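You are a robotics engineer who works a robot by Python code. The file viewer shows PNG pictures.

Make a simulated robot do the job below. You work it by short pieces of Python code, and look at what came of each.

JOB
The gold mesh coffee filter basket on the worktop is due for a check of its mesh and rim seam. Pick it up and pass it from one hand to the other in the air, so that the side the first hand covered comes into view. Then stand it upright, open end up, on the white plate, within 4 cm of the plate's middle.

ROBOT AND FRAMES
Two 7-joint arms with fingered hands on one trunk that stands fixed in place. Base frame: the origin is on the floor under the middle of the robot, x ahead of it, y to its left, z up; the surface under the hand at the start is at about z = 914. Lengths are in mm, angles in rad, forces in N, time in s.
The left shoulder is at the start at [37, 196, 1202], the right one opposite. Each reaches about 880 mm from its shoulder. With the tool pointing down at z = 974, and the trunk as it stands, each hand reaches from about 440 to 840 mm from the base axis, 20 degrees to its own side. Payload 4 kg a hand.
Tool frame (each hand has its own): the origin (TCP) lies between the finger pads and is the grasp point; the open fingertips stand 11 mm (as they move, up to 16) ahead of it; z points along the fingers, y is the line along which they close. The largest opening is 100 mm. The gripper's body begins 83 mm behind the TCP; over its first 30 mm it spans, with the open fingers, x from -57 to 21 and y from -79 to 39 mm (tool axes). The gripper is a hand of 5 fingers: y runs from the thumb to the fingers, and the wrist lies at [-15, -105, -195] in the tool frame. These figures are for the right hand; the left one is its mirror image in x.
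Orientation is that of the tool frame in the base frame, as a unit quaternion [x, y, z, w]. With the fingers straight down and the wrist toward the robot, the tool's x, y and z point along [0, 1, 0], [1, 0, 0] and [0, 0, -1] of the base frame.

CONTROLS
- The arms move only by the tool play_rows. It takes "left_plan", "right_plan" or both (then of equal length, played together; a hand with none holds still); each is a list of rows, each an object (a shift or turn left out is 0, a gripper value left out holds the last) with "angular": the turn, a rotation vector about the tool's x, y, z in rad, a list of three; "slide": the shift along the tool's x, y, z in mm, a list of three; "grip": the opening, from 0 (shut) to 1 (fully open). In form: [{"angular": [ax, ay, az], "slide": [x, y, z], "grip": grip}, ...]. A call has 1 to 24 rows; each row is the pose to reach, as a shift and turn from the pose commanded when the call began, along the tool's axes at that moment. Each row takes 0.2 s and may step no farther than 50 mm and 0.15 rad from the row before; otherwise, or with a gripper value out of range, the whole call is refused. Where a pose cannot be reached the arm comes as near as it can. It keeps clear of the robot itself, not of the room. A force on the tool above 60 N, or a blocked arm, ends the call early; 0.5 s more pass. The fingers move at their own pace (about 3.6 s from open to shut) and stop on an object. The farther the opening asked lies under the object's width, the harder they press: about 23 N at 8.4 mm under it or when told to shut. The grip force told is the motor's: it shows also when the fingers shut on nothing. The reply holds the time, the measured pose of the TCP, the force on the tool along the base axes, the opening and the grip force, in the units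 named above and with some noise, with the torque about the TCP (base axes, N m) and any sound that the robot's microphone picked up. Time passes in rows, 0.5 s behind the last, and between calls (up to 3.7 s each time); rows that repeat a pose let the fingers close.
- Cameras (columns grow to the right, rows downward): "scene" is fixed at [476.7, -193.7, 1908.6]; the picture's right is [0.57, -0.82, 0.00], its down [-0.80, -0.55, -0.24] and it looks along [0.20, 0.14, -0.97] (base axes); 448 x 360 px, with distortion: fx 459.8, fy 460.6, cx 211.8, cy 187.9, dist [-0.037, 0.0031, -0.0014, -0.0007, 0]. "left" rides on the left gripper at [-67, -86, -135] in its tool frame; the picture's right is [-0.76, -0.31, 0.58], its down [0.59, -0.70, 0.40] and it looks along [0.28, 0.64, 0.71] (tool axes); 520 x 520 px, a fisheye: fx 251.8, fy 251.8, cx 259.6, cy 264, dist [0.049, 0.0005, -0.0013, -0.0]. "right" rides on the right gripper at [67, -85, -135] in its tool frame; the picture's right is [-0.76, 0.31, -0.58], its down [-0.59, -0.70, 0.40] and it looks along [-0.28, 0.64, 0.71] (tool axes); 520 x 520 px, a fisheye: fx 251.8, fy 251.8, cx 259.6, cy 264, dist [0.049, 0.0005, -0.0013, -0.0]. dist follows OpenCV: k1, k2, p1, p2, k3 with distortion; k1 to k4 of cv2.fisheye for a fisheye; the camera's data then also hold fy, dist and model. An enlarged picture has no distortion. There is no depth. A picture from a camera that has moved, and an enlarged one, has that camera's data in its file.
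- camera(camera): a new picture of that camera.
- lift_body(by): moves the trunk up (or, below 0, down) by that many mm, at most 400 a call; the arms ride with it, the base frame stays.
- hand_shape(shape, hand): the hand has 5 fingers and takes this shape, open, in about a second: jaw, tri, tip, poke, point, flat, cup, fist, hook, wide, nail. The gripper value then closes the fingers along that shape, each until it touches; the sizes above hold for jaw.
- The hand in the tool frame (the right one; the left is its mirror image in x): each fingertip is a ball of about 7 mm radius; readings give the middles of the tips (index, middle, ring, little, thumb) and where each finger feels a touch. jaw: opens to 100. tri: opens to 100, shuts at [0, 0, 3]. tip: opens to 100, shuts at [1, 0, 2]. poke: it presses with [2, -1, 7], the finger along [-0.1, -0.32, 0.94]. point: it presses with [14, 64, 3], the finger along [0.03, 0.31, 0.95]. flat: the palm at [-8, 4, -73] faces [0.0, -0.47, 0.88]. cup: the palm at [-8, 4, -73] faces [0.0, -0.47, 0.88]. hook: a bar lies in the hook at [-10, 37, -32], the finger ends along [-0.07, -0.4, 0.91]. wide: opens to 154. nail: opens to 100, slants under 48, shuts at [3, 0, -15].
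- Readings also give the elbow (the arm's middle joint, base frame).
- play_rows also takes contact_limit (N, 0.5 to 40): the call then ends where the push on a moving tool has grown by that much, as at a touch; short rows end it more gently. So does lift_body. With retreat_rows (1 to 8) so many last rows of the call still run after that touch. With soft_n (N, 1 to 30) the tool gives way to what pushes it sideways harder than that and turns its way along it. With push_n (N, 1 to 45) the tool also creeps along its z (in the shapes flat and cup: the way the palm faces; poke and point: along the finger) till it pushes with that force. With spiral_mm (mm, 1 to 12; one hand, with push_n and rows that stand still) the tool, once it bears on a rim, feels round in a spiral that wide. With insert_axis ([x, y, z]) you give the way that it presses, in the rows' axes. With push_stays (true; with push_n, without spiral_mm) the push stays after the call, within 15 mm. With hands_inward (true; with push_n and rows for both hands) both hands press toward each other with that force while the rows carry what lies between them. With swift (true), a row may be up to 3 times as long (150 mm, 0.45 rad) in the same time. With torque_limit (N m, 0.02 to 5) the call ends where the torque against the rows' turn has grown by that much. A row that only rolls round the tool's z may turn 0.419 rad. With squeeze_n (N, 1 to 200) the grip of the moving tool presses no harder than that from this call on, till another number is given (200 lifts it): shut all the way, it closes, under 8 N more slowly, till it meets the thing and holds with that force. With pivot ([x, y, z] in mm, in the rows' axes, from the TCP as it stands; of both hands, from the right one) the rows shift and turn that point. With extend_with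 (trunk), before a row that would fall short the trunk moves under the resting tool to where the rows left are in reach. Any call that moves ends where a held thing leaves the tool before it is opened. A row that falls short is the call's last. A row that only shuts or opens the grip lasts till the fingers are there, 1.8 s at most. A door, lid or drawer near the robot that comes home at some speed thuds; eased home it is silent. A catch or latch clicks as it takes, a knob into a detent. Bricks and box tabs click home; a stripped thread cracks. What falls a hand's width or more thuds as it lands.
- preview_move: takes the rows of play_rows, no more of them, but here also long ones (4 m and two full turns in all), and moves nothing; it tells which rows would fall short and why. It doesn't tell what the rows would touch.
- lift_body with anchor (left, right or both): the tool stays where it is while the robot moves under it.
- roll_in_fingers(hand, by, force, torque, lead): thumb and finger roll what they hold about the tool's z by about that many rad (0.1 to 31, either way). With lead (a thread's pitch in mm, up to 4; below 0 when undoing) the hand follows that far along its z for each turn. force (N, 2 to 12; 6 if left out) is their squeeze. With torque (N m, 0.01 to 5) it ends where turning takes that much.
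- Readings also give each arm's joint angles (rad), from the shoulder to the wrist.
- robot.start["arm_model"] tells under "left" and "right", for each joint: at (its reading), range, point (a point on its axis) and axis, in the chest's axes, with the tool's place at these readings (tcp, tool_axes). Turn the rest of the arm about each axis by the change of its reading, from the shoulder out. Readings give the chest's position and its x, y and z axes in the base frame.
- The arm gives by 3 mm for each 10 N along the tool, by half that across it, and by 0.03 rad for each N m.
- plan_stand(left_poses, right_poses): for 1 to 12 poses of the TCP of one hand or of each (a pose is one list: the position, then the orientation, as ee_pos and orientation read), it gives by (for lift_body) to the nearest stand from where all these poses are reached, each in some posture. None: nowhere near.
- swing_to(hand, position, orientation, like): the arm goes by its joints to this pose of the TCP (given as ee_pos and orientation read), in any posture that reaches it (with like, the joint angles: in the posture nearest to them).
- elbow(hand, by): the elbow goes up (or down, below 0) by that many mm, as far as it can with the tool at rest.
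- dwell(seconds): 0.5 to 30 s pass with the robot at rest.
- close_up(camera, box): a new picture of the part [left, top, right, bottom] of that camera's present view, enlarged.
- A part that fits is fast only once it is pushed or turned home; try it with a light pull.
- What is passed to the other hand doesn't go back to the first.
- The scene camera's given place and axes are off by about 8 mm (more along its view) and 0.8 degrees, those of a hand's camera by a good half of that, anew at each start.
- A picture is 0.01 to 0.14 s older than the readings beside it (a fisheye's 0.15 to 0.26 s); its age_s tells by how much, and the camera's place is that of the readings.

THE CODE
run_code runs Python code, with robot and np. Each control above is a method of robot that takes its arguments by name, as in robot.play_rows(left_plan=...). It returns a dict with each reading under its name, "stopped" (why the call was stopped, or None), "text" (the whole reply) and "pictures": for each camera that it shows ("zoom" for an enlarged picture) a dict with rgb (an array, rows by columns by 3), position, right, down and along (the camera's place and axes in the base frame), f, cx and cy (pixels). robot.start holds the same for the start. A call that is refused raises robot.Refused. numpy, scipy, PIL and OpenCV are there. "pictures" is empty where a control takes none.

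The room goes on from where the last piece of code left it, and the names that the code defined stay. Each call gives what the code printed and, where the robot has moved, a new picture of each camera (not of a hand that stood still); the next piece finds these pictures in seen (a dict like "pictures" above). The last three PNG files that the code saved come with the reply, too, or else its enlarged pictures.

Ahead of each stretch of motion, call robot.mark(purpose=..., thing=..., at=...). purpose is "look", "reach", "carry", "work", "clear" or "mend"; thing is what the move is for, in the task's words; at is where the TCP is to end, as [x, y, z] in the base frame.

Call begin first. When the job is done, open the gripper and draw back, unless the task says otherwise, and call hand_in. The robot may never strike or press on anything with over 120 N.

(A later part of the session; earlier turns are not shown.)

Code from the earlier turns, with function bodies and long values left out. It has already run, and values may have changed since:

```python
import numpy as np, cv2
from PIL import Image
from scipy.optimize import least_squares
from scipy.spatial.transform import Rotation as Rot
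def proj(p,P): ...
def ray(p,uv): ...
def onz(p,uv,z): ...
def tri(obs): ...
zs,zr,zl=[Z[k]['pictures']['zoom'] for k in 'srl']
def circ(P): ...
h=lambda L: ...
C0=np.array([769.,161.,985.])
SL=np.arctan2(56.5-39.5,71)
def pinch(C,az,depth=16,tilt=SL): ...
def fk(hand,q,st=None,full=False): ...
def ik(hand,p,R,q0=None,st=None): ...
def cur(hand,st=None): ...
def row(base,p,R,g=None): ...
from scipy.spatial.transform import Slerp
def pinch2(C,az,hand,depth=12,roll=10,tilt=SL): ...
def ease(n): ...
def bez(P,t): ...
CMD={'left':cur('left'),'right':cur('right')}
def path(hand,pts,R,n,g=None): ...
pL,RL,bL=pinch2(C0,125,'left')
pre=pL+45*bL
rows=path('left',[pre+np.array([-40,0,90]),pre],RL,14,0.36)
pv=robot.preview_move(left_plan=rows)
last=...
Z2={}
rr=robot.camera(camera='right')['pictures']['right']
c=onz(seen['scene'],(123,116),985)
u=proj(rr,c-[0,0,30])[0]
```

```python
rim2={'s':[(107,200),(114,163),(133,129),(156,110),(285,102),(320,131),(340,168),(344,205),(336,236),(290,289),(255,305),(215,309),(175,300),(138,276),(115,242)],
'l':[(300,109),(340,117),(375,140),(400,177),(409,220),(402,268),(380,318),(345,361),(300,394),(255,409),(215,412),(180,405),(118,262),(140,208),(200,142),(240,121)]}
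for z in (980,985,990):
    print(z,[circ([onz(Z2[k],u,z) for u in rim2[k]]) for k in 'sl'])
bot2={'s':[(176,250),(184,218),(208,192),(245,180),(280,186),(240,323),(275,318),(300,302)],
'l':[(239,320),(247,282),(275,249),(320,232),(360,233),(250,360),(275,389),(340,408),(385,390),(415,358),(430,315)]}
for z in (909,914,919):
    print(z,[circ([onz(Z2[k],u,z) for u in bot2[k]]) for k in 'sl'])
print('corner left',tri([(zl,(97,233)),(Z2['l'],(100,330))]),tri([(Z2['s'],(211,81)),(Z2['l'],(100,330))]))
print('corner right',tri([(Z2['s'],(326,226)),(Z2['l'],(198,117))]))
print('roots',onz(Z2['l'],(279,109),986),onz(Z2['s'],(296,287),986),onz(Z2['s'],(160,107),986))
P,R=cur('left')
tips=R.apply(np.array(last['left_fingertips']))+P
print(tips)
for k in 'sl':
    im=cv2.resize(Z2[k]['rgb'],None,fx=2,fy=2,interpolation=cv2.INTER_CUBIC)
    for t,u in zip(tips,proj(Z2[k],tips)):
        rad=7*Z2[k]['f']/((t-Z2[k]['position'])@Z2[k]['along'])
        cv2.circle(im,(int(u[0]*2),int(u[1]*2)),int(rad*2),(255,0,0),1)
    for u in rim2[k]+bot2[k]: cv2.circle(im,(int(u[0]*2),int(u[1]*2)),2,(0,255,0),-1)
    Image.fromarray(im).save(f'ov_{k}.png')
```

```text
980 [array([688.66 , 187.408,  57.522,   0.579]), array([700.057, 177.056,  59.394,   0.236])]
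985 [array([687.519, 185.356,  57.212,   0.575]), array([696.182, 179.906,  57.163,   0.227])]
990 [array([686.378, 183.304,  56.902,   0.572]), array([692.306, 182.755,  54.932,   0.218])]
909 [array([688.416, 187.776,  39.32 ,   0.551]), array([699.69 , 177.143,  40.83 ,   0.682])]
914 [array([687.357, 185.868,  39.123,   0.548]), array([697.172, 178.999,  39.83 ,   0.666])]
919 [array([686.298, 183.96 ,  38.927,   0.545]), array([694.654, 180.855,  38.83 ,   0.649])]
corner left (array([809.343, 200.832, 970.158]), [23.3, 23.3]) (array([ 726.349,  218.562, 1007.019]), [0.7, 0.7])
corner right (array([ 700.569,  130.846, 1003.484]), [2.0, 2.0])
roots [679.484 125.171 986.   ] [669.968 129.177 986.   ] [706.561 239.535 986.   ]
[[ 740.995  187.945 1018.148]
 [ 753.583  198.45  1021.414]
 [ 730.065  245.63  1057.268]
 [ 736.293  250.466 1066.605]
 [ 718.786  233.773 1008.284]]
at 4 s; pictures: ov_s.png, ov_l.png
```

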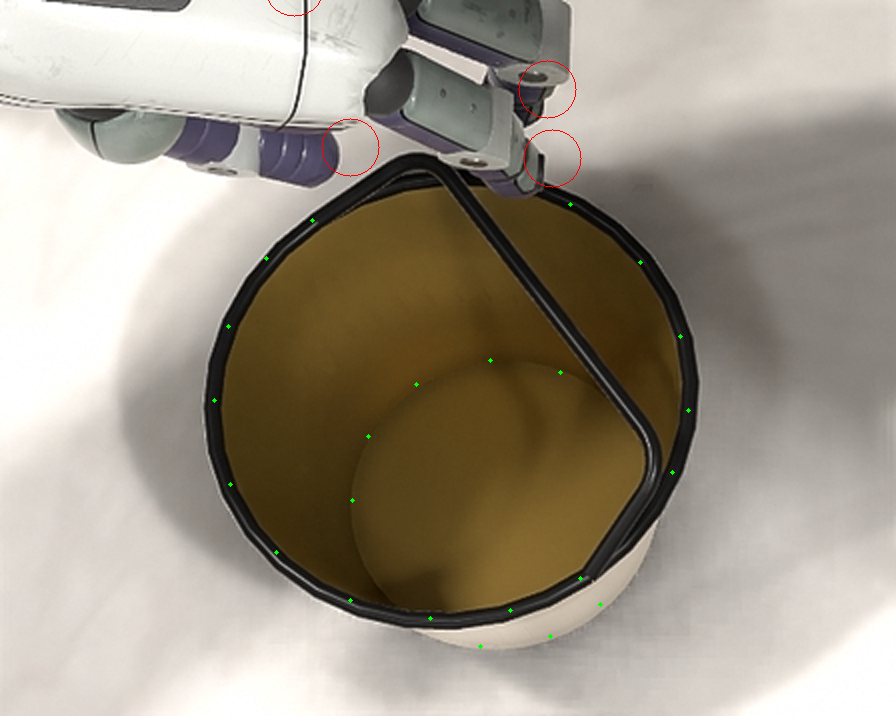

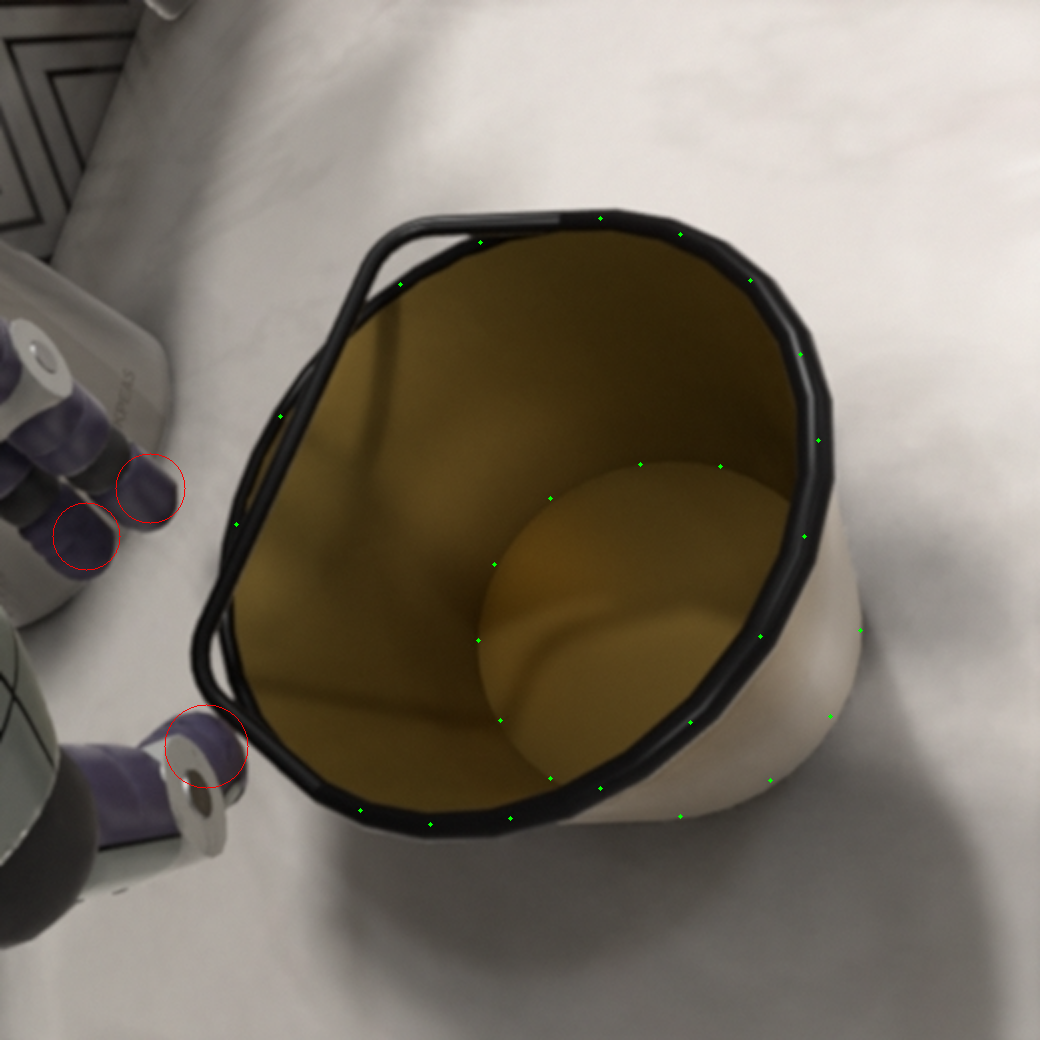

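```python
C1=np.array([695.5,180,985.])
AZL=102
pL,RL,bL=pinch2(C1,AZL,'left',depth=13)
pre=pL+35*bL
print(ik('left',pL,RL),robot.preview_move(left_plan=[row(CMD['left'],pre,RL),row(CMD['left'],pL,RL)])['text'])
rows=path('left',[CMD['left'][0]+np.array([-6,2,18]),pre+28*bL,pre],RL,7)
pv=robot.preview_move(left_plan=rows);print(pv['text'])
if 'every row is in reach' in pv['text'] and ik('left',pL,RL)[0][3]>0.45:
    robot.mark(purpose='reach',thing='gold mesh coffee filter basket',at=[float(v) for v in pL])
    last=robot.play_rows(left_plan=rows);CMD['left']=(pre,RL)
    print(last['text'],pre,RL.as_quat())
def model(C,R=Rot.identity()):
    a=np.radians(np.arange(0,360,6))
    rimp=np.c_[57.1*np.cos(a),57.1*np.sin(a),0*a];b=np.c_[39.5*np.cos(a),39.5*np.sin(a),0*a-71]
    return R.apply(np.r_[rimp,b])+C
def overlay(p,pts,name,sc=2,tips=True):
    im=cv2.resize(p['rgb'],None,fx=sc,fy=sc,interpolation=cv2.INTER_CUBIC)
    for u in proj(p,pts): cv2.circle(im,(int((u[0]+.5)*sc),int((u[1]+.5)*sc)),2,(0,255,0),-1)
    if tips:
        for hnd in ('left','right'):
            P,R=cur(hnd)
            for u in proj(p,R.apply(np.array(last[hnd+'_fingertips']))+P):
                if np.all(np.abs(u)<5000): cv2.circle(im,(int((u[0]+.5)*sc),int((u[1]+.5)*sc)),4,(255,0,0),1)
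    Image.fromarray(im).save(name)
overlay(robot.close_up(camera='left',box=[170,150,410,390])['pictures']['zoom'],model(C1),'ov.png')
```

```text
(array([ 1.199,  0.581, -0.717,  0.86 ,  1.705, -1.348, -1.361]), np.float64(0.0015154023976964976)) every row is in reach
left fingertips at the last pose, as now bent (base frame): [[682.0, 205.0, 973.0], [698.0, 210.0, 976.0], [695.0, 262.0, 1012.0], [703.0, 265.0, 1021.0], [680.0, 256.0, 963.0]]
left max step 18.3 0.089
every row is in reach
left fingertips at the last pose, as now bent (base frame): [[680.0, 213.0, 1007.0], [696.0, 218.0, 1010.0], [693.0, 270.0, 1046.0], [701.0, 273.0, 1055.0], [678.0, 264.0, 997.0]]
t: 6.2
left_ee_pos: [682.2, 238.7, 1006.5]
left_orientation: [0.983, 0.113, 0.1, 0.105]
left_wrist_force: [-0.8, 0.2, 0.0]
left_torque: [-0.02, 0.01, 0.01]
left_width: 37.1
left_grasp_force: 0.0
left_shape: tri
left_fingertips: [[-8.7, 25.6, 4.1], [8.0, 25.0, 3.6], [24.1, -17.3, -41.3], [33.5, -15.5, -48.9], [-0.4, -25.6, 3.4]]
left_joint angles: [1.246, 0.604, -0.721, 0.883, 1.71, -1.384, -1.318]
left_elbow: [315.7, 375.5, 1115.4]
right_ee_pos: [527.2, -225.5, 1158.4]
right_orientation: [0.707, 0.707, 0.0, 0.0]
right_wrist_force: [-0.7, -0.4, 0.7]
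right_torque: [0.01, -0.01, -0.02]
right_width: 99.9
right_grasp_force: 0.1
right_shape: jaw
right_fingertips: [[6.1, 55.0, -0.6], [-10.4, 57.1, 4.5], [-28.7, 56.5, 0.5], [-42.5, 52.8, -21.1], [0.3, -57.7, 2.7]]
right_joint angles: [1.215, 0.73, -0.499, 1.972, 0.942, -1.974, 0.695]
right_elbow: [291.9, -414.6, 1121.3]
left joints allow a turn about the tool's z of: [0.349, -3.665]
trunk travel left (down, up): [-400.0, 347.0]
chest position: [19.1, -0.3, 1203.1]
chest axes: [[0.9983, -0.0002, -0.058], [0.0002, 1.0, 0.0], [0.058, 0.0, 0.9983]] [ 682.706  240.193 1006.038] [0.983 0.114 0.098 0.107]
at 6 s; pictures: scene, left, ov.png
```

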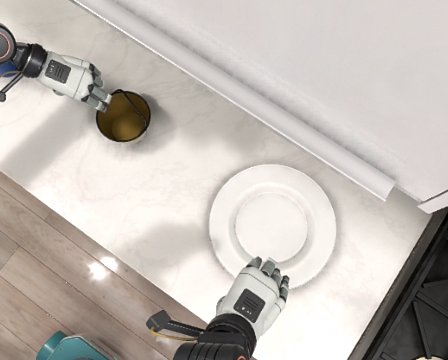

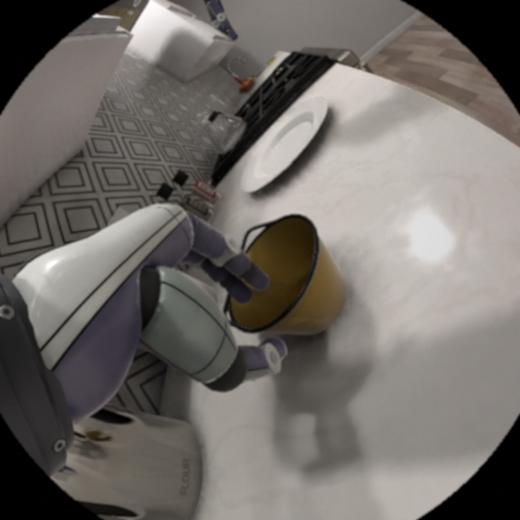

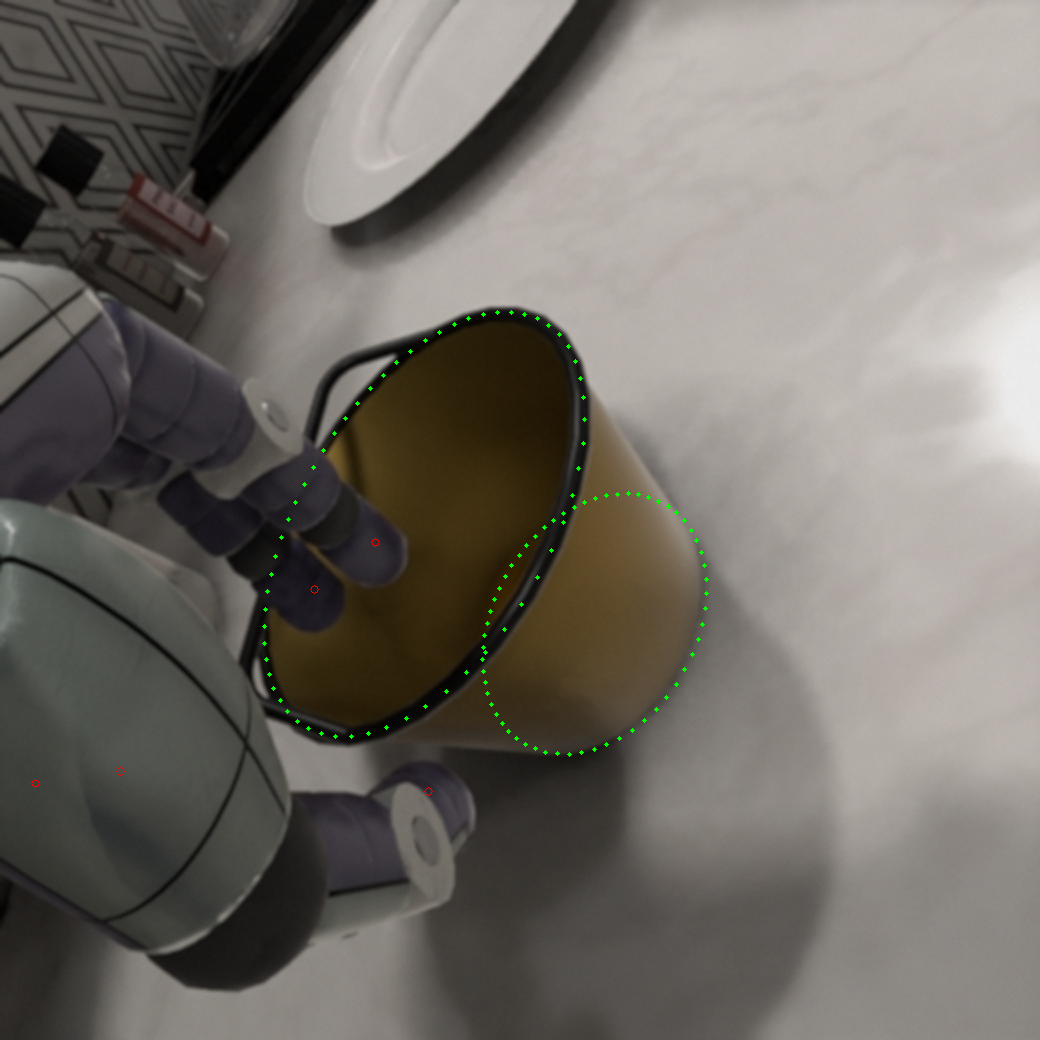

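```python
robot.mark(purpose='reach',thing='gold mesh coffee filter basket',at=[float(v) for v in pL])
rows=path('left',[pL],RL,5,0.24)
last=robot.play_rows(left_plan=rows,contact_limit=4)
print(last['stopped'],last['left_ee_pos'],last['left_wrist_force'],pL)
if last['stopped'] is None:
    CMD['left']=(pL,RL)
    last=robot.play_rows(left_plan=[{'grip':0.0}],squeeze_n=14)
print(last['text'])
overlay(robot.close_up(camera='left',box=[150,150,390,390])['pictures']['zoom'],model(C1),'ov.png')
```

```text
left max step 10.8 0.0
None [685.2, 231.6, 972.4] [-0.5, 1.4, -0.6] [684.4   232.221 972.   ]
t: 11.0
left_ee_pos: [684.4, 231.6, 972.9]
left_orientation: [0.983, 0.113, 0.1, 0.105]
left_wrist_force: [0.9, 0.4, -0.1]
left_mean force: [0.11, -0.14, 0.23]
left_torque: [-0.01, 0.0, 0.02]
left_width: 0.6
left_grasp_force: 12.0
left_shape: tri
left_fingertips: [[-7.6, 7.9, 2.0], [8.6, 4.8, 4.4], [23.1, -19.0, -48.2], [32.2, -18.3, -57.9], [-0.3, -8.7, 3.7]]
left_touch: [[-9.3, 2.6, 1.7], [10.0, 1.6, 4.1], -, -, [1.2, -2.8, 3.1]]
left_joint angles: [1.201, 0.578, -0.717, 0.864, 1.698, -1.346, -1.354]
left_elbow: [316.5, 365.9, 1101.3]
right_ee_pos: [527.2, -226.7, 1158.4]
right_orientation: [0.708, 0.707, 0.0, 0.0]
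right_wrist_force: [0.4, 0.4, -0.2]
right_mean force: [-0.02, -0.26, 0.01]
right_torque: [0.0, 0.01, -0.01]
right_width: 99.9
right_grasp_force: 0.1
right_shape: jaw
right_fingertips: [[6.1, 55.0, -0.6], [-10.4, 57.1, 4.5], [-28.7, 56.5, 0.5], [-42.5, 52.8, -21.1], [0.3, -57.7, 2.7]]
right_joint angles: [1.213, 0.731, -0.497, 1.972, 0.944, -1.976, 0.695]
right_elbow: [291.9, -414.6, 1121.3]
left joints allow a turn about the tool's z of: [0.349, -3.665]
trunk travel left (down, up): [-400.0, 347.0]
chest position: [18.9, -0.4, 1203.1]
chest axes: [[0.9983, 0.001, -0.0579], [-0.001, 1.0, 0.0001], [0.0579, 0.0, 0.9983]]
at 11 s; pictures: scene, left, ov.png
```

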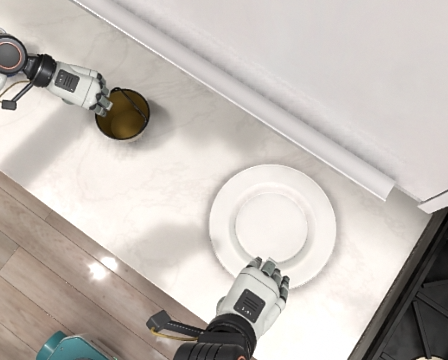

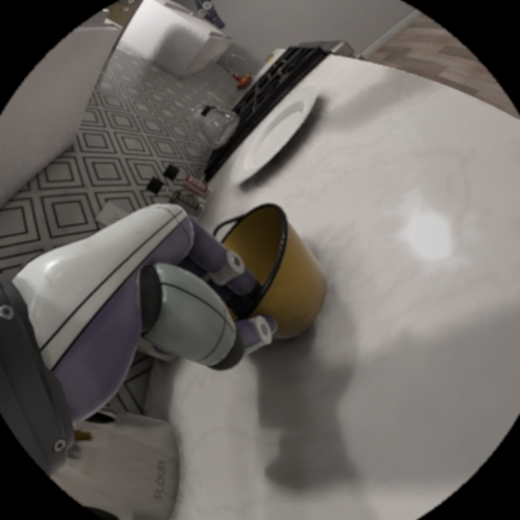

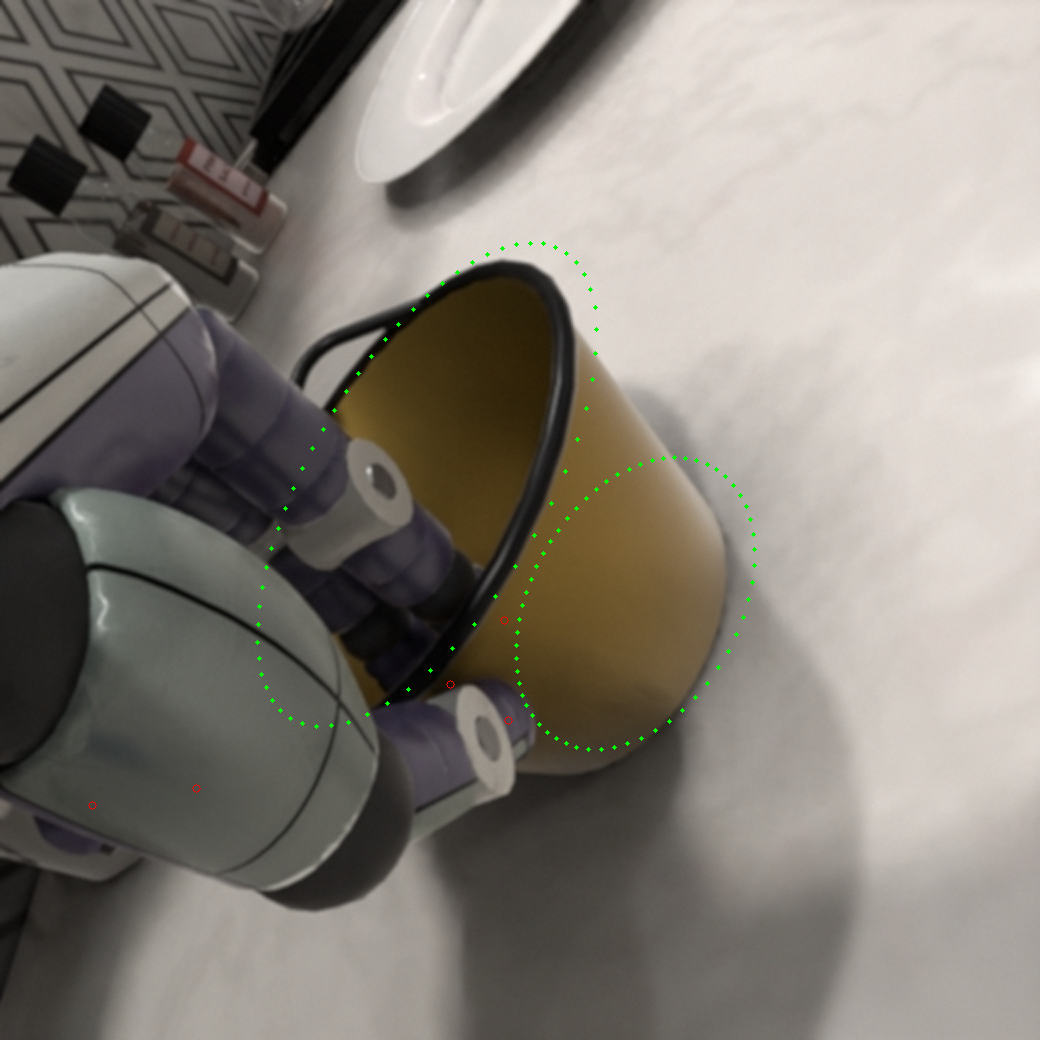

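```python
for H in ([600,0,1060],[640,0,1060],[620,0,1090],[650,-20,1080]):
    for yaw in (10,):
        pl,Rl,_=pinch2(np.array(H,float),AZL+yaw,'left',13);pr,Rr,br=pinch2(np.array(H,float),240+yaw,'right',13)
        print(H,ik('left',pl,Rl),ik('right',pr,Rr),ik('right',pr+60*br,Rr))
H=np.array([635,0,1080.])
pH,RH,bH=pinch2(H,AZL+10,'left',13)
robot.mark(purpose='carry',thing='gold mesh coffee filter basket',at=[float(v) for v in pH])
up=pL+np.array([-5,-12,55.])
rows=path('left',[pL+np.array([0,0,35.]),up],RL,6)
last=robot.play_rows(left_plan=rows);CMD['left']=(up,RL)
print(last['stopped'],last.get('left_touch'))
if last['stopped'] is None:
    last=robot.hand_shape(shape='tri',hand='right')
print(last['text'])
overlay(robot.close_up(camera='left',box=[150,150,390,390])['pictures']['zoom'],model(C1+up-pL),'ov.png')
```

```text
[600, 0, 1060] (array([ 1.047,  0.574, -0.701,  1.754,  1.263, -1.236, -0.376]), np.float64(0.002708848039319023)) (array([ 0.964,  0.462, -0.532,  1.729,  1.199, -1.375, -0.473]), np.float64(0.0020389925046141)) (array([ 1.061,  0.455, -0.474,  1.73 ,  1.244, -1.491, -0.429]), np.float64(0.0018570680051355087))
[640, 0, 1060] (array([ 1.12 ,  0.524, -0.743,  1.575,  1.301, -1.204, -0.476]), np.float64(0.002469594020234155)) (array([ 1.028,  0.4  , -0.532,  1.547,  1.197, -1.364, -0.578]), np.float64(0.0023652004073311155)) (array([ 1.122,  0.4  , -0.485,  1.55 ,  1.232, -1.471, -0.534]), np.float64(0.0022091469954766117))
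[620, 0, 1090] (array([ 1.147,  0.548, -0.724,  1.66 ,  1.31 , -1.256, -0.397]), np.float64(0.0025342140509961924)) (array([ 1.051,  0.418, -0.517,  1.634,  1.21 , -1.421, -0.496]), np.float64(0.0020927850694447705)) (array([ 1.154,  0.412, -0.468,  1.619,  1.25 , -1.528, -0.458]), np.float64(0.001974569733223236))
[650, -20, 1080] (array([ 1.184,  0.467, -0.762,  1.518,  1.291, -1.221, -0.455]), np.float64(0.0024152393387566716)) (array([ 1.069,  0.403, -0.492,  1.496,  1.223, -1.411, -0.618]), np.float64(0.002450854211303371)) (array([ 1.169,  0.403, -0.451,  1.485,  1.254, -1.513, -0.577]), np.float64(0.0023432434193428253))
left max step 14.9 0.0
None [[-9.2, 1.8, 0.9], [7.5, 1.0, 3.7], None, None, [0.3, -2.4, 2.5]]
t: 13.6
left_ee_pos: [679.9, 219.6, 1027.1]
left_orientation: [0.983, 0.115, 0.1, 0.105]
left_wrist_force: [0.4, -0.3, -0.1]
left_torque: [0.0, 0.0, -0.05]
left_width: 0.0
left_grasp_force: 14.1
left_shape: tri
left_fingertips: [[-8.6, 6.7, 2.2], [6.2, 5.3, 4.0], [22.1, -19.4, -54.8], [32.4, -16.6, -62.3], [-0.3, -7.3, 1.7]]
left_touch: [[-9.4, 2.3, 2.1], [7.0, 1.3, 3.7], -, -, [0.6, -2.8, 3.1]]
left_joint angles: [1.267, 0.611, -0.745, 0.96, 1.712, -1.372, -1.23]
left_elbow: [317.7, 376.0, 1118.6]
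right_ee_pos: [528.6, -225.9, 1157.8]
right_orientation: [0.707, 0.707, 0.0, -0.001]
right_wrist_force: [0.2, 0.0, -0.3]
right_torque: [0.01, 0.0, 0.02]
right_width: 99.9
right_grasp_force: 0.0
right_shape: tri
right_fingertips: [[7.3, 55.0, -0.3], [-9.7, 56.8, 4.2], [-23.2, -15.5, -37.3], [-34.8, -13.7, -39.6], [0.3, -57.7, 2.7]]
right_joint angles: [1.218, 0.726, -0.501, 1.969, 0.942, -1.976, 0.693]
right_elbow: [290.7, -412.4, 1121.0]
trunk travel left (down, up): [-400.0, 347.0]
chest position: [17.7, 1.0, 1202.8]
chest axes: [[0.9983, -0.0005, -0.0586], [0.0005, 1.0, -0.0001], [0.0586, 0.0001, 0.9983]]
at 14 s; pictures: scene, left, ov.png
```

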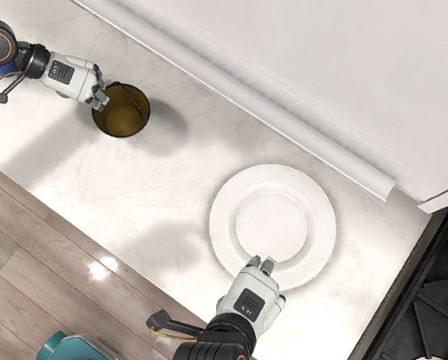

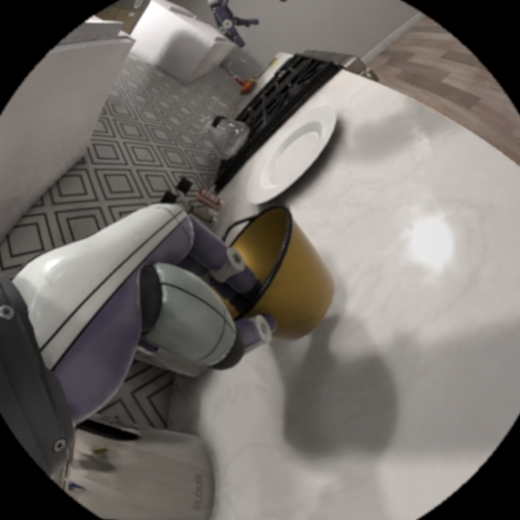

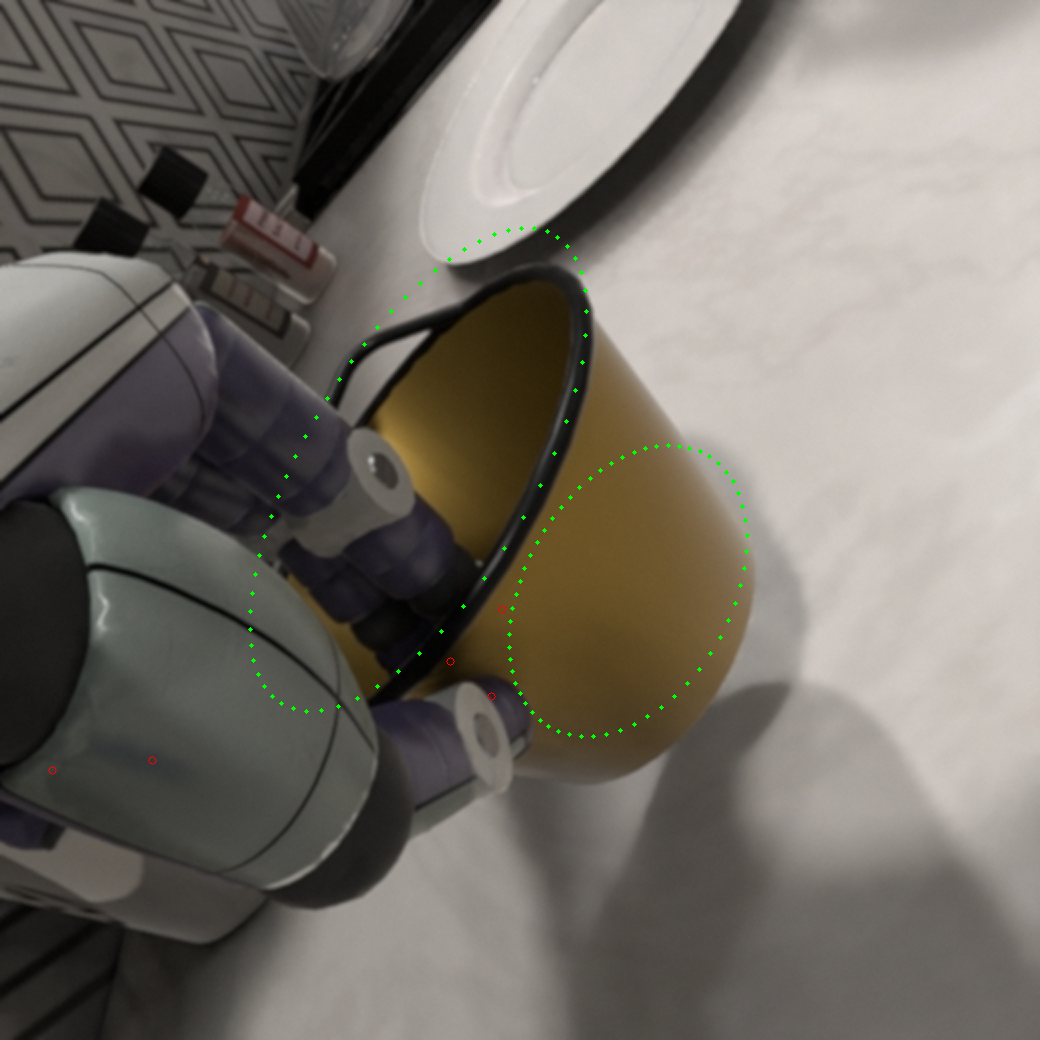

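```python
from scipy.ndimage import map_coordinates, gaussian_filter
def zoom(cam,P,half):
    p=robot.camera(camera=cam)['pictures'][cam];u=proj(p,P)[0];Hh,W=p['rgb'].shape[:2]
    x=int(np.clip(u[0]-half,0,W-2*half));y=int(np.clip(u[1]-half,0,Hh-2*half))
    z=robot.close_up(camera=cam,box=[x,y,x+2*half,y+2*half])['pictures']['zoom']
    if cam=='scene': z=dict(z,position=z['position']+np.array([7.8,-5.5,0]))
    return z
AA=np.radians(np.arange(0,360,0.5))
RIM=np.c_[57.1*np.cos(AA),57.1*np.sin(AA),0*AA];BOT=np.c_[39.5*np.cos(AA),39.5*np.sin(AA),0*AA-71]
def dcurve(p,uv,W):
    d=ray(p,uv);V=W-p['position'];V=V-np.outer(V@d,d);i=np.argmin((V**2).sum(1))
    t=V[(i+1)%len(V)]-V[i-1];n=np.cross(d,t);return V[i]@n/np.linalg.norm(n)
def fitpose(obs,C,R):
    def f(x):
        Rr=R*Rot.from_rotvec([x[3],x[4],0]);r=[]
        Wr=Rr.apply(RIM)+C+x[:3];Wb=Rr.apply(BOT)+C+x[:3]
        for p,rp,bp,w in obs:
            r+=[w*dcurve(p,u,Wr) for u in rp]+[w*0.6*dcurve(p,u,Wb) for u in bp]
        return np.r_[r,x[:3]*0.01]
    s=least_squares(f,np.zeros(5),loss='soft_l1',f_scale=0.7,x_scale=[1,1,1,.02,.02],diff_step=None)
    return C+s.x[:3],R*Rot.from_rotvec([s.x[3],s.x[4],0]),np.std(s.fun)
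zl3=robot.close_up(camera='left',box=[150,150,390,390])['pictures']['zoom']
rl3=h([(400,688),(440,643),(480,586),(520,525),(552,460),(573,390),(583,325),(574,285),(548,270),(510,280),(475,302),(410,368),(375,410)])
bl3=h([(753,600),(740,660),(705,715),(650,765),(595,783),(560,782)])
Cg=C1+up-pL;Rg=Rot.from_euler('z',-19,degrees=True)
Cb,Rb,e=fitpose([(zl3,rl3,bl3,1)],Cg,Rg);print(Cb,Cg,Rb.apply([0,0,1]),e)
HAND=np.array([[0,-57,1],[29,-47,14],[30,0,14.5],[29,47,14],[0,57,1.]])
zs3=zoom('scene',Cb,42)
overlay(zl3,np.r_[model(Cb,Rb),Rb.apply(HAND)+Cb],'ov_l.png');overlay(zs3,np.r_[model(Cb,Rb),Rb.apply(HAND)+Cb],'ov_s.png')
print(zl3['position'],cur('left')[0]+cur('left')[1].apply([-67,-86,-135]))
```

```text
[ 695.146  171.173 1033.195] [ 690.5  168.  1040. ] [ 0.044 -0.103  0.994] 0.3910531447494305
[ 570.4  310.  1123.4] [ 568.597  309.635 1125.158]
at 14 s; pictures: ov_l.png, ov_s.png
```

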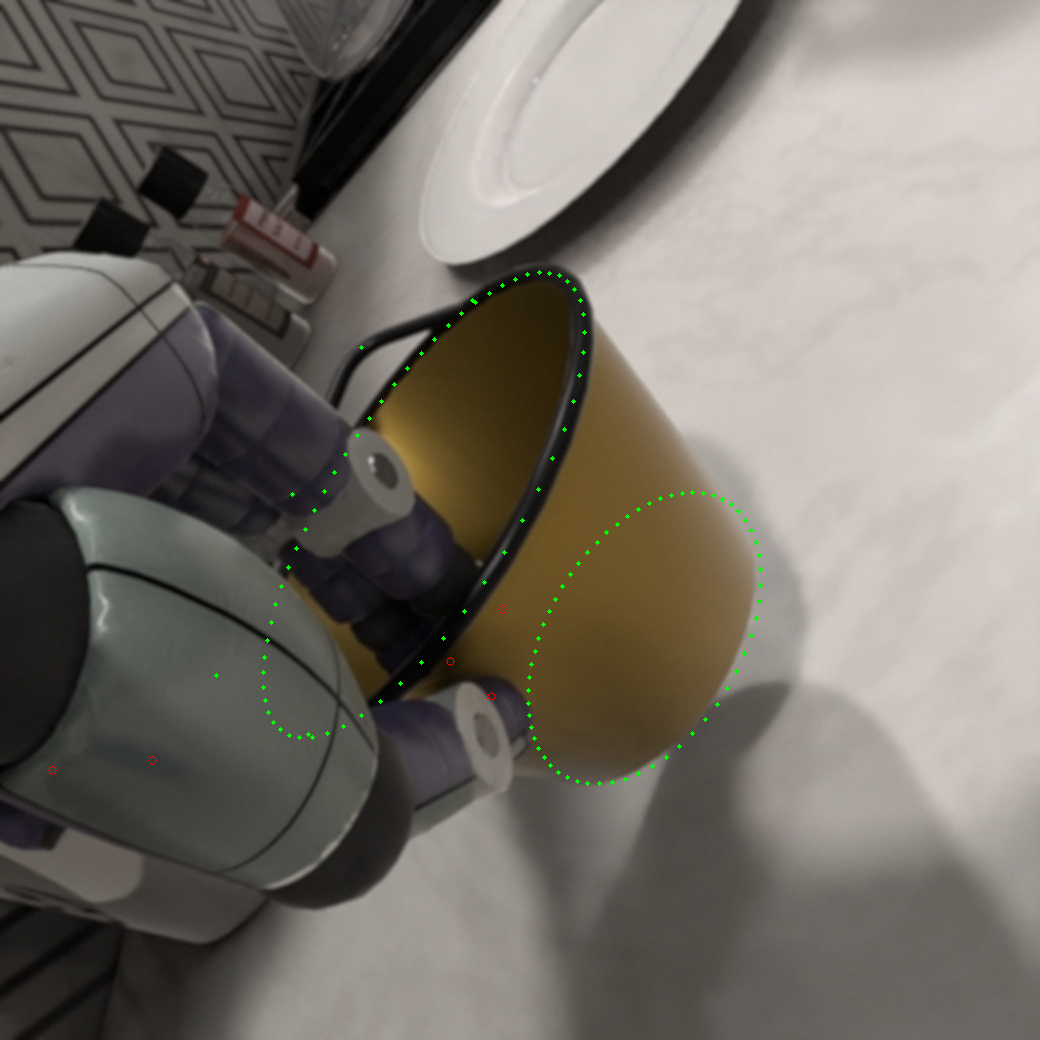

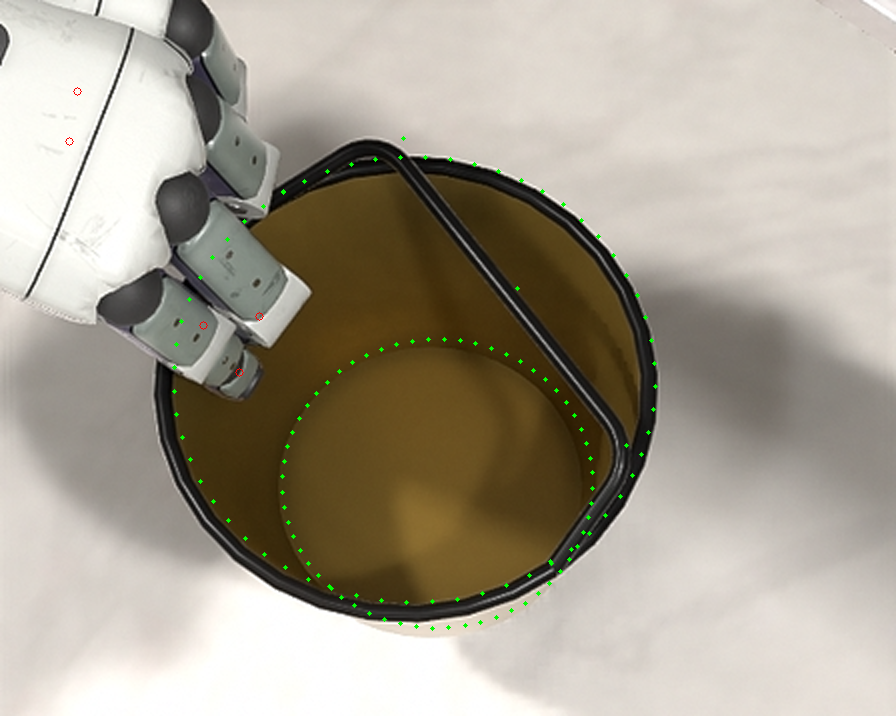

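```python
P,R=cur('left')
Cb=Cb+np.array([-1.2,0.3,0])
inL=(R.inv().apply(Cb-P),R.inv()*Rb)
H=np.array([635,-10,1070.]);RHb=Rot.from_euler('z',-9,degrees=True)
RH=RHb*inL[1].inv();pH=H-RH.apply(inL[0])
AZR=257
def pinchB(C,Rb,az,hand,depth=13):
    p,R,b=pinch2(np.zeros(3),az,hand,depth);return C+Rb.apply(p),Rb*R,Rb.apply(b)
pR,RR,bR=pinchB(H,RHb,AZR,'right')
preR=pR+45*bR
n=14
rl=path('left',[CMD['left'][0]+np.array([-15,-50,30]),pH],RH,n)
rr_=path('right',[preR+np.array([-10,-25,60]),preR],RR,n,0.34)
pv=robot.preview_move(left_plan=rl+[rl[-1]],right_plan=rr_+[row(CMD['right'],pR,RR,0.34)]);print(pv['text'])
if 'fall short' not in pv['text']:
    robot.mark(purpose='carry',thing='gold mesh coffee filter basket',at=[float(v) for v in pH])
    last=robot.play_rows(left_plan=rl,right_plan=rr_);CMD['left']=(pH,RH);CMD['right']=(preR,RR)
    print(last['text'],pH,preR)
    Z4={}
    for cam,hf in (('scene',48),('left',120),('right',120)):
        Z4[cam]=zoom(cam,H-[0,0,20],hf);overlay(Z4[cam],np.r_[model(H,RHb),RHb.apply(HAND)+H],f'ov_{cam}.png')
```

```text
left max step 24.2 0.023
right max step 23.5 0.133
every row is in reach
left fingertips at the last pose, as now bent (base frame): [[608.0, 23.0, 1057.0], [621.0, 31.0, 1057.0], [610.0, 73.0, 1107.0], [616.0, 77.0, 1117.0], [611.0, 40.0, 1054.0]]
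right fingertips at the last pose, as now bent (base frame): [[628.0, -7.0, 1069.0], [645.0, -12.0, 1068.0], [621.0, -90.0, 1093.0], [632.0, -92.0, 1099.0], [594.0, -112.0, 1041.0]]
t: 16.9
left_ee_pos: [611.8, 35.0, 1057.5]
left_orientation: [0.96, 0.2, 0.131, 0.146]
left_wrist_force: [-0.9, -0.3, -0.3]
left_torque: [0.04, -0.01, 0.0]
left_width: 0.0
left_grasp_force: 14.3
left_shape: tri
left_fingertips: [[-8.6, 6.7, 2.2], [5.7, 5.0, 3.0], [22.1, -19.4, -54.8], [32.4, -16.6, -62.3], [-0.7, -7.9, 1.9]]
left_touch: [[-10.0, 2.1, 1.6], [6.7, 1.0, 3.1], -, -, [0.3, -2.7, 3.4]]
left_joint angles: [1.143, 0.599, -0.836, 1.655, 1.354, -1.023, -0.424]
left_elbow: [311.2, 374.1, 1078.3]
right_ee_pos: [611.0, -70.4, 1100.9]
right_orientation: [0.196, 0.97, 0.097, 0.105]
right_wrist_force: [0.6, -0.3, -0.6]
right_torque: [-0.03, 0.05, 0.0]
right_width: 31.3
right_grasp_force: 0.2
right_shape: tri
right_fingertips: [[8.5, 24.0, 3.8], [-9.3, 24.6, 4.0], [-23.6, -17.0, -41.6], [-32.9, -16.1, -48.6], [1.1, -25.2, 3.2]]
right_joint angles: [1.183, 0.534, -0.658, 1.59, 1.342, -1.332, -0.456]
right_elbow: [323.7, -356.3, 1092.9]
left joints allow a turn about the tool's z of: [2.618, -1.92]
right joints allow a turn about the tool's z of: [3.316, -2.443]
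trunk travel left (down, up): [-400.0, 347.0]
chest position: [17.7, 0.8, 1202.8]
chest axes: [[0.9983, -0.0002, -0.0583], [0.0002, 1.0, 0.0001], [0.0583, -0.0001, 0.9983]] [ 613.35    34.126 1058.39 ] [ 611.075  -69.215 1100.763]
at 17 s; pictures: scene, right, left, ov_scene.png, ov_left.png, ov_right.png
```

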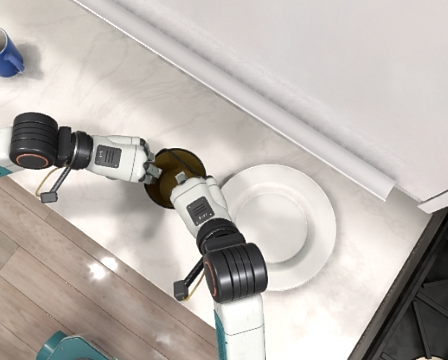

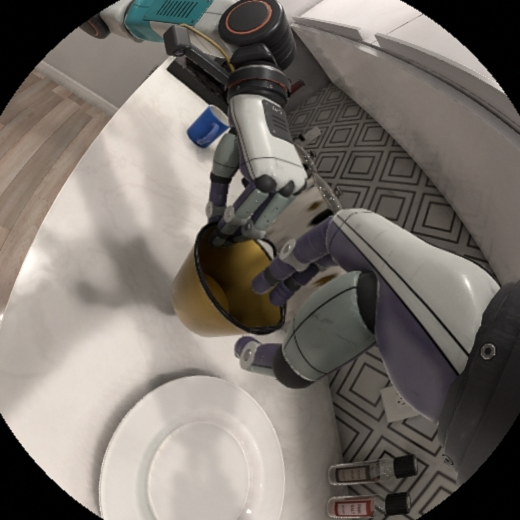

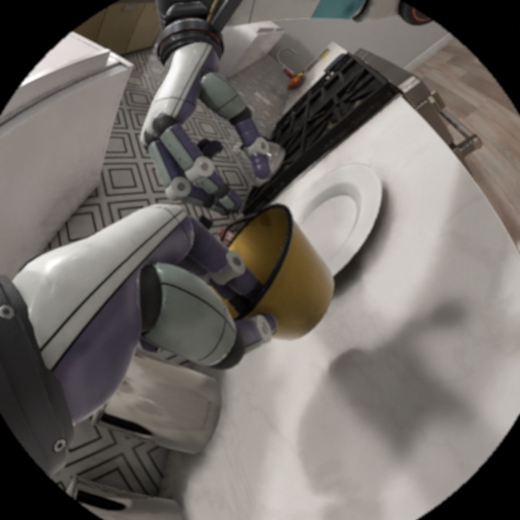

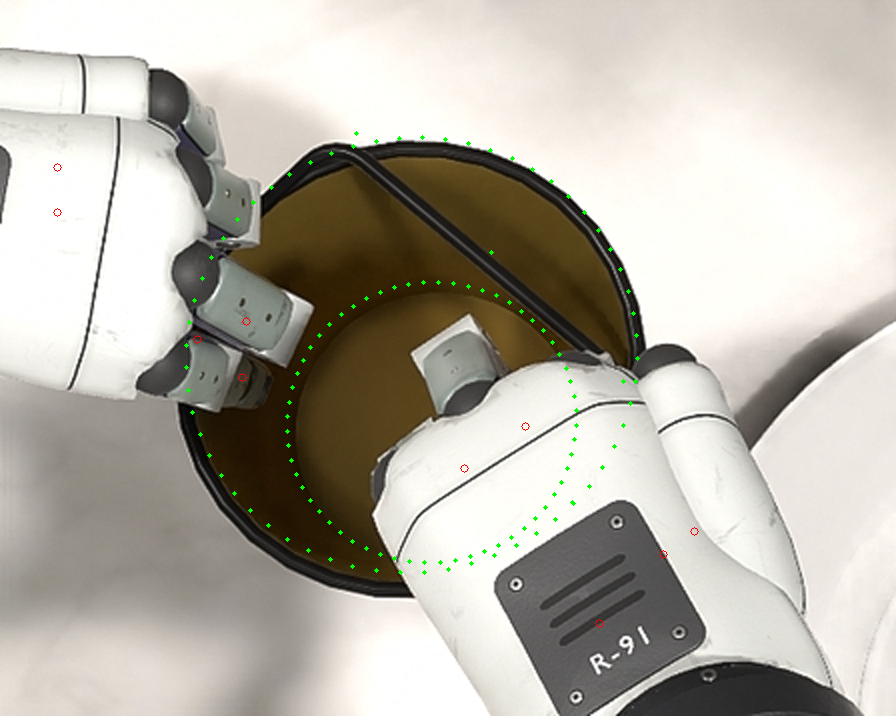

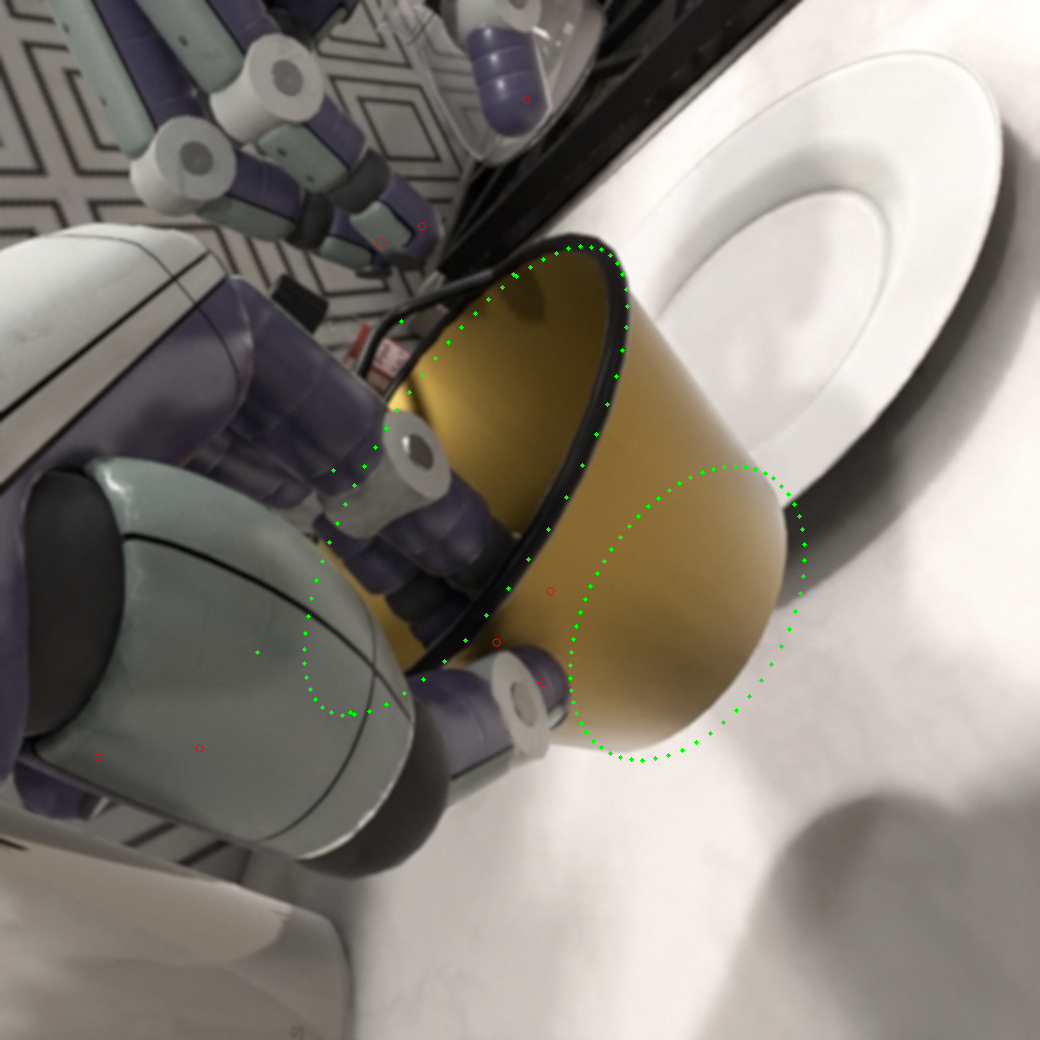

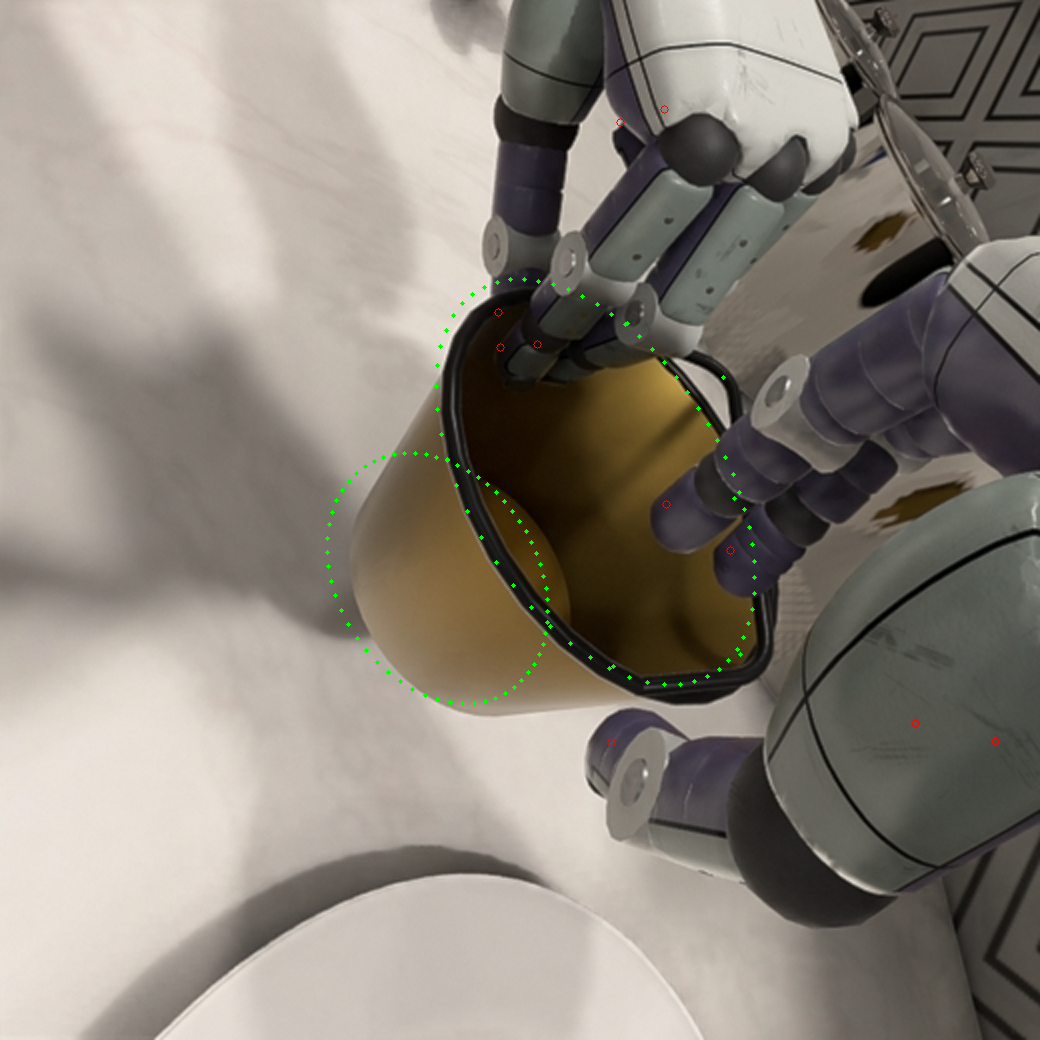

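```python
rl4=h([(432,660),(470,622),(515,560),(555,500),(588,432),(609,365),(618,300),(610,262),(583,244),(545,252),(450,320),(420,357)])
bl4=h([(787,560),(778,615),(745,680),(690,733),(630,751),(595,750)])
rr4=h([(515,297),(480,315),(460,350),(451,405),(460,470),(487,535),(525,595),(570,645),(615,677),(690,695),(685,380),(715,418)])
br4=h([(351,560),(357,605),(385,660),(430,700),(480,715),(530,515),(560,560),(570,605)])
rs4=h([(186,410),(200,465),(235,522),(285,565),(345,587),(400,590),(420,148),(480,157),(540,185),(590,228),(622,285),(636,340)])
cl=dict(Z4['left'],cx=Z4['left']['cx']-2,cy=Z4['left']['cy']+2)
cr=dict(Z4['right'],cx=Z4['right']['cx']+6,cy=Z4['right']['cy']+5)
for name,obs in (('l',[(cl,rl4,bl4,1)]),('r',[(cr,rr4,br4,1)]),('r raw',[(Z4['right'],rr4,br4,1)]),('all',[(cl,rl4,bl4,1),(cr,rr4,br4,1),(Z4['scene'],rs4,[],.3)])):
    Cb,Rb,e=fitpose(obs,H,RHb);print(name,Cb,Rb.apply([0,0,1]),e)
for p,u in ((cr,(321,343)),(cl,(250,137))):
    q=Rb.inv().apply(onz(p,u,Cb[2]+2)-Cb);print('root',q,np.degrees(np.arctan2(q[1],q[0]))%360)
a_,b_=[onz(Z4['scene'],u,Cb[2]+14) for u in h([(370,168),(585,348)])];d=Rb.inv().apply(b_-a_);print(np.degrees(np.arctan2(d[1],d[0]))%360)
P,R=cur('left');tl=Rb.inv().apply(R.apply(np.array(last['left_fingertips']))+P-Cb);print(tl,np.hypot(tl[:,0],tl[:,1]),56.5+tl[:,2]*np.tan(SL))
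print(pinchB(Cb,Rb,AZR,'right')[0],pR)
```

```text
l [ 635.457  -11.179 1072.015] [-0.022  0.008  1.   ] 0.22203393004105437
r [ 637.218   -9.753 1069.519] [-0.029 -0.002  1.   ] 0.2382441084811907
r raw [ 639.943  -12.213 1070.82 ] [-0.04   0.003  0.999] 0.24146140954963696
all [ 635.306  -11.496 1071.95 ] [-0.026  0.004  1.   ] 0.6626852066744074
root [  2.113 -57.994   1.977] 272.0865930523498
root [ -1.884 -53.691   2.08 ] 267.9905215370163
272.9510939323723
[[-33.895  31.627 -15.041]
 [-22.836  40.813 -13.88 ]
 [-39.722  79.984  34.963]
 [-32.357  84.762  44.613]
 [-34.678  47.93  -18.085]] [46.359 46.767 89.305 90.728 59.16 ] [52.899 53.177 64.871 67.182 52.17 ]
[ 615.652  -61.043 1058.609] [ 615.001  -59.5   1057.   ]
at 17 s; pictures: none, as the robot has not moved
```

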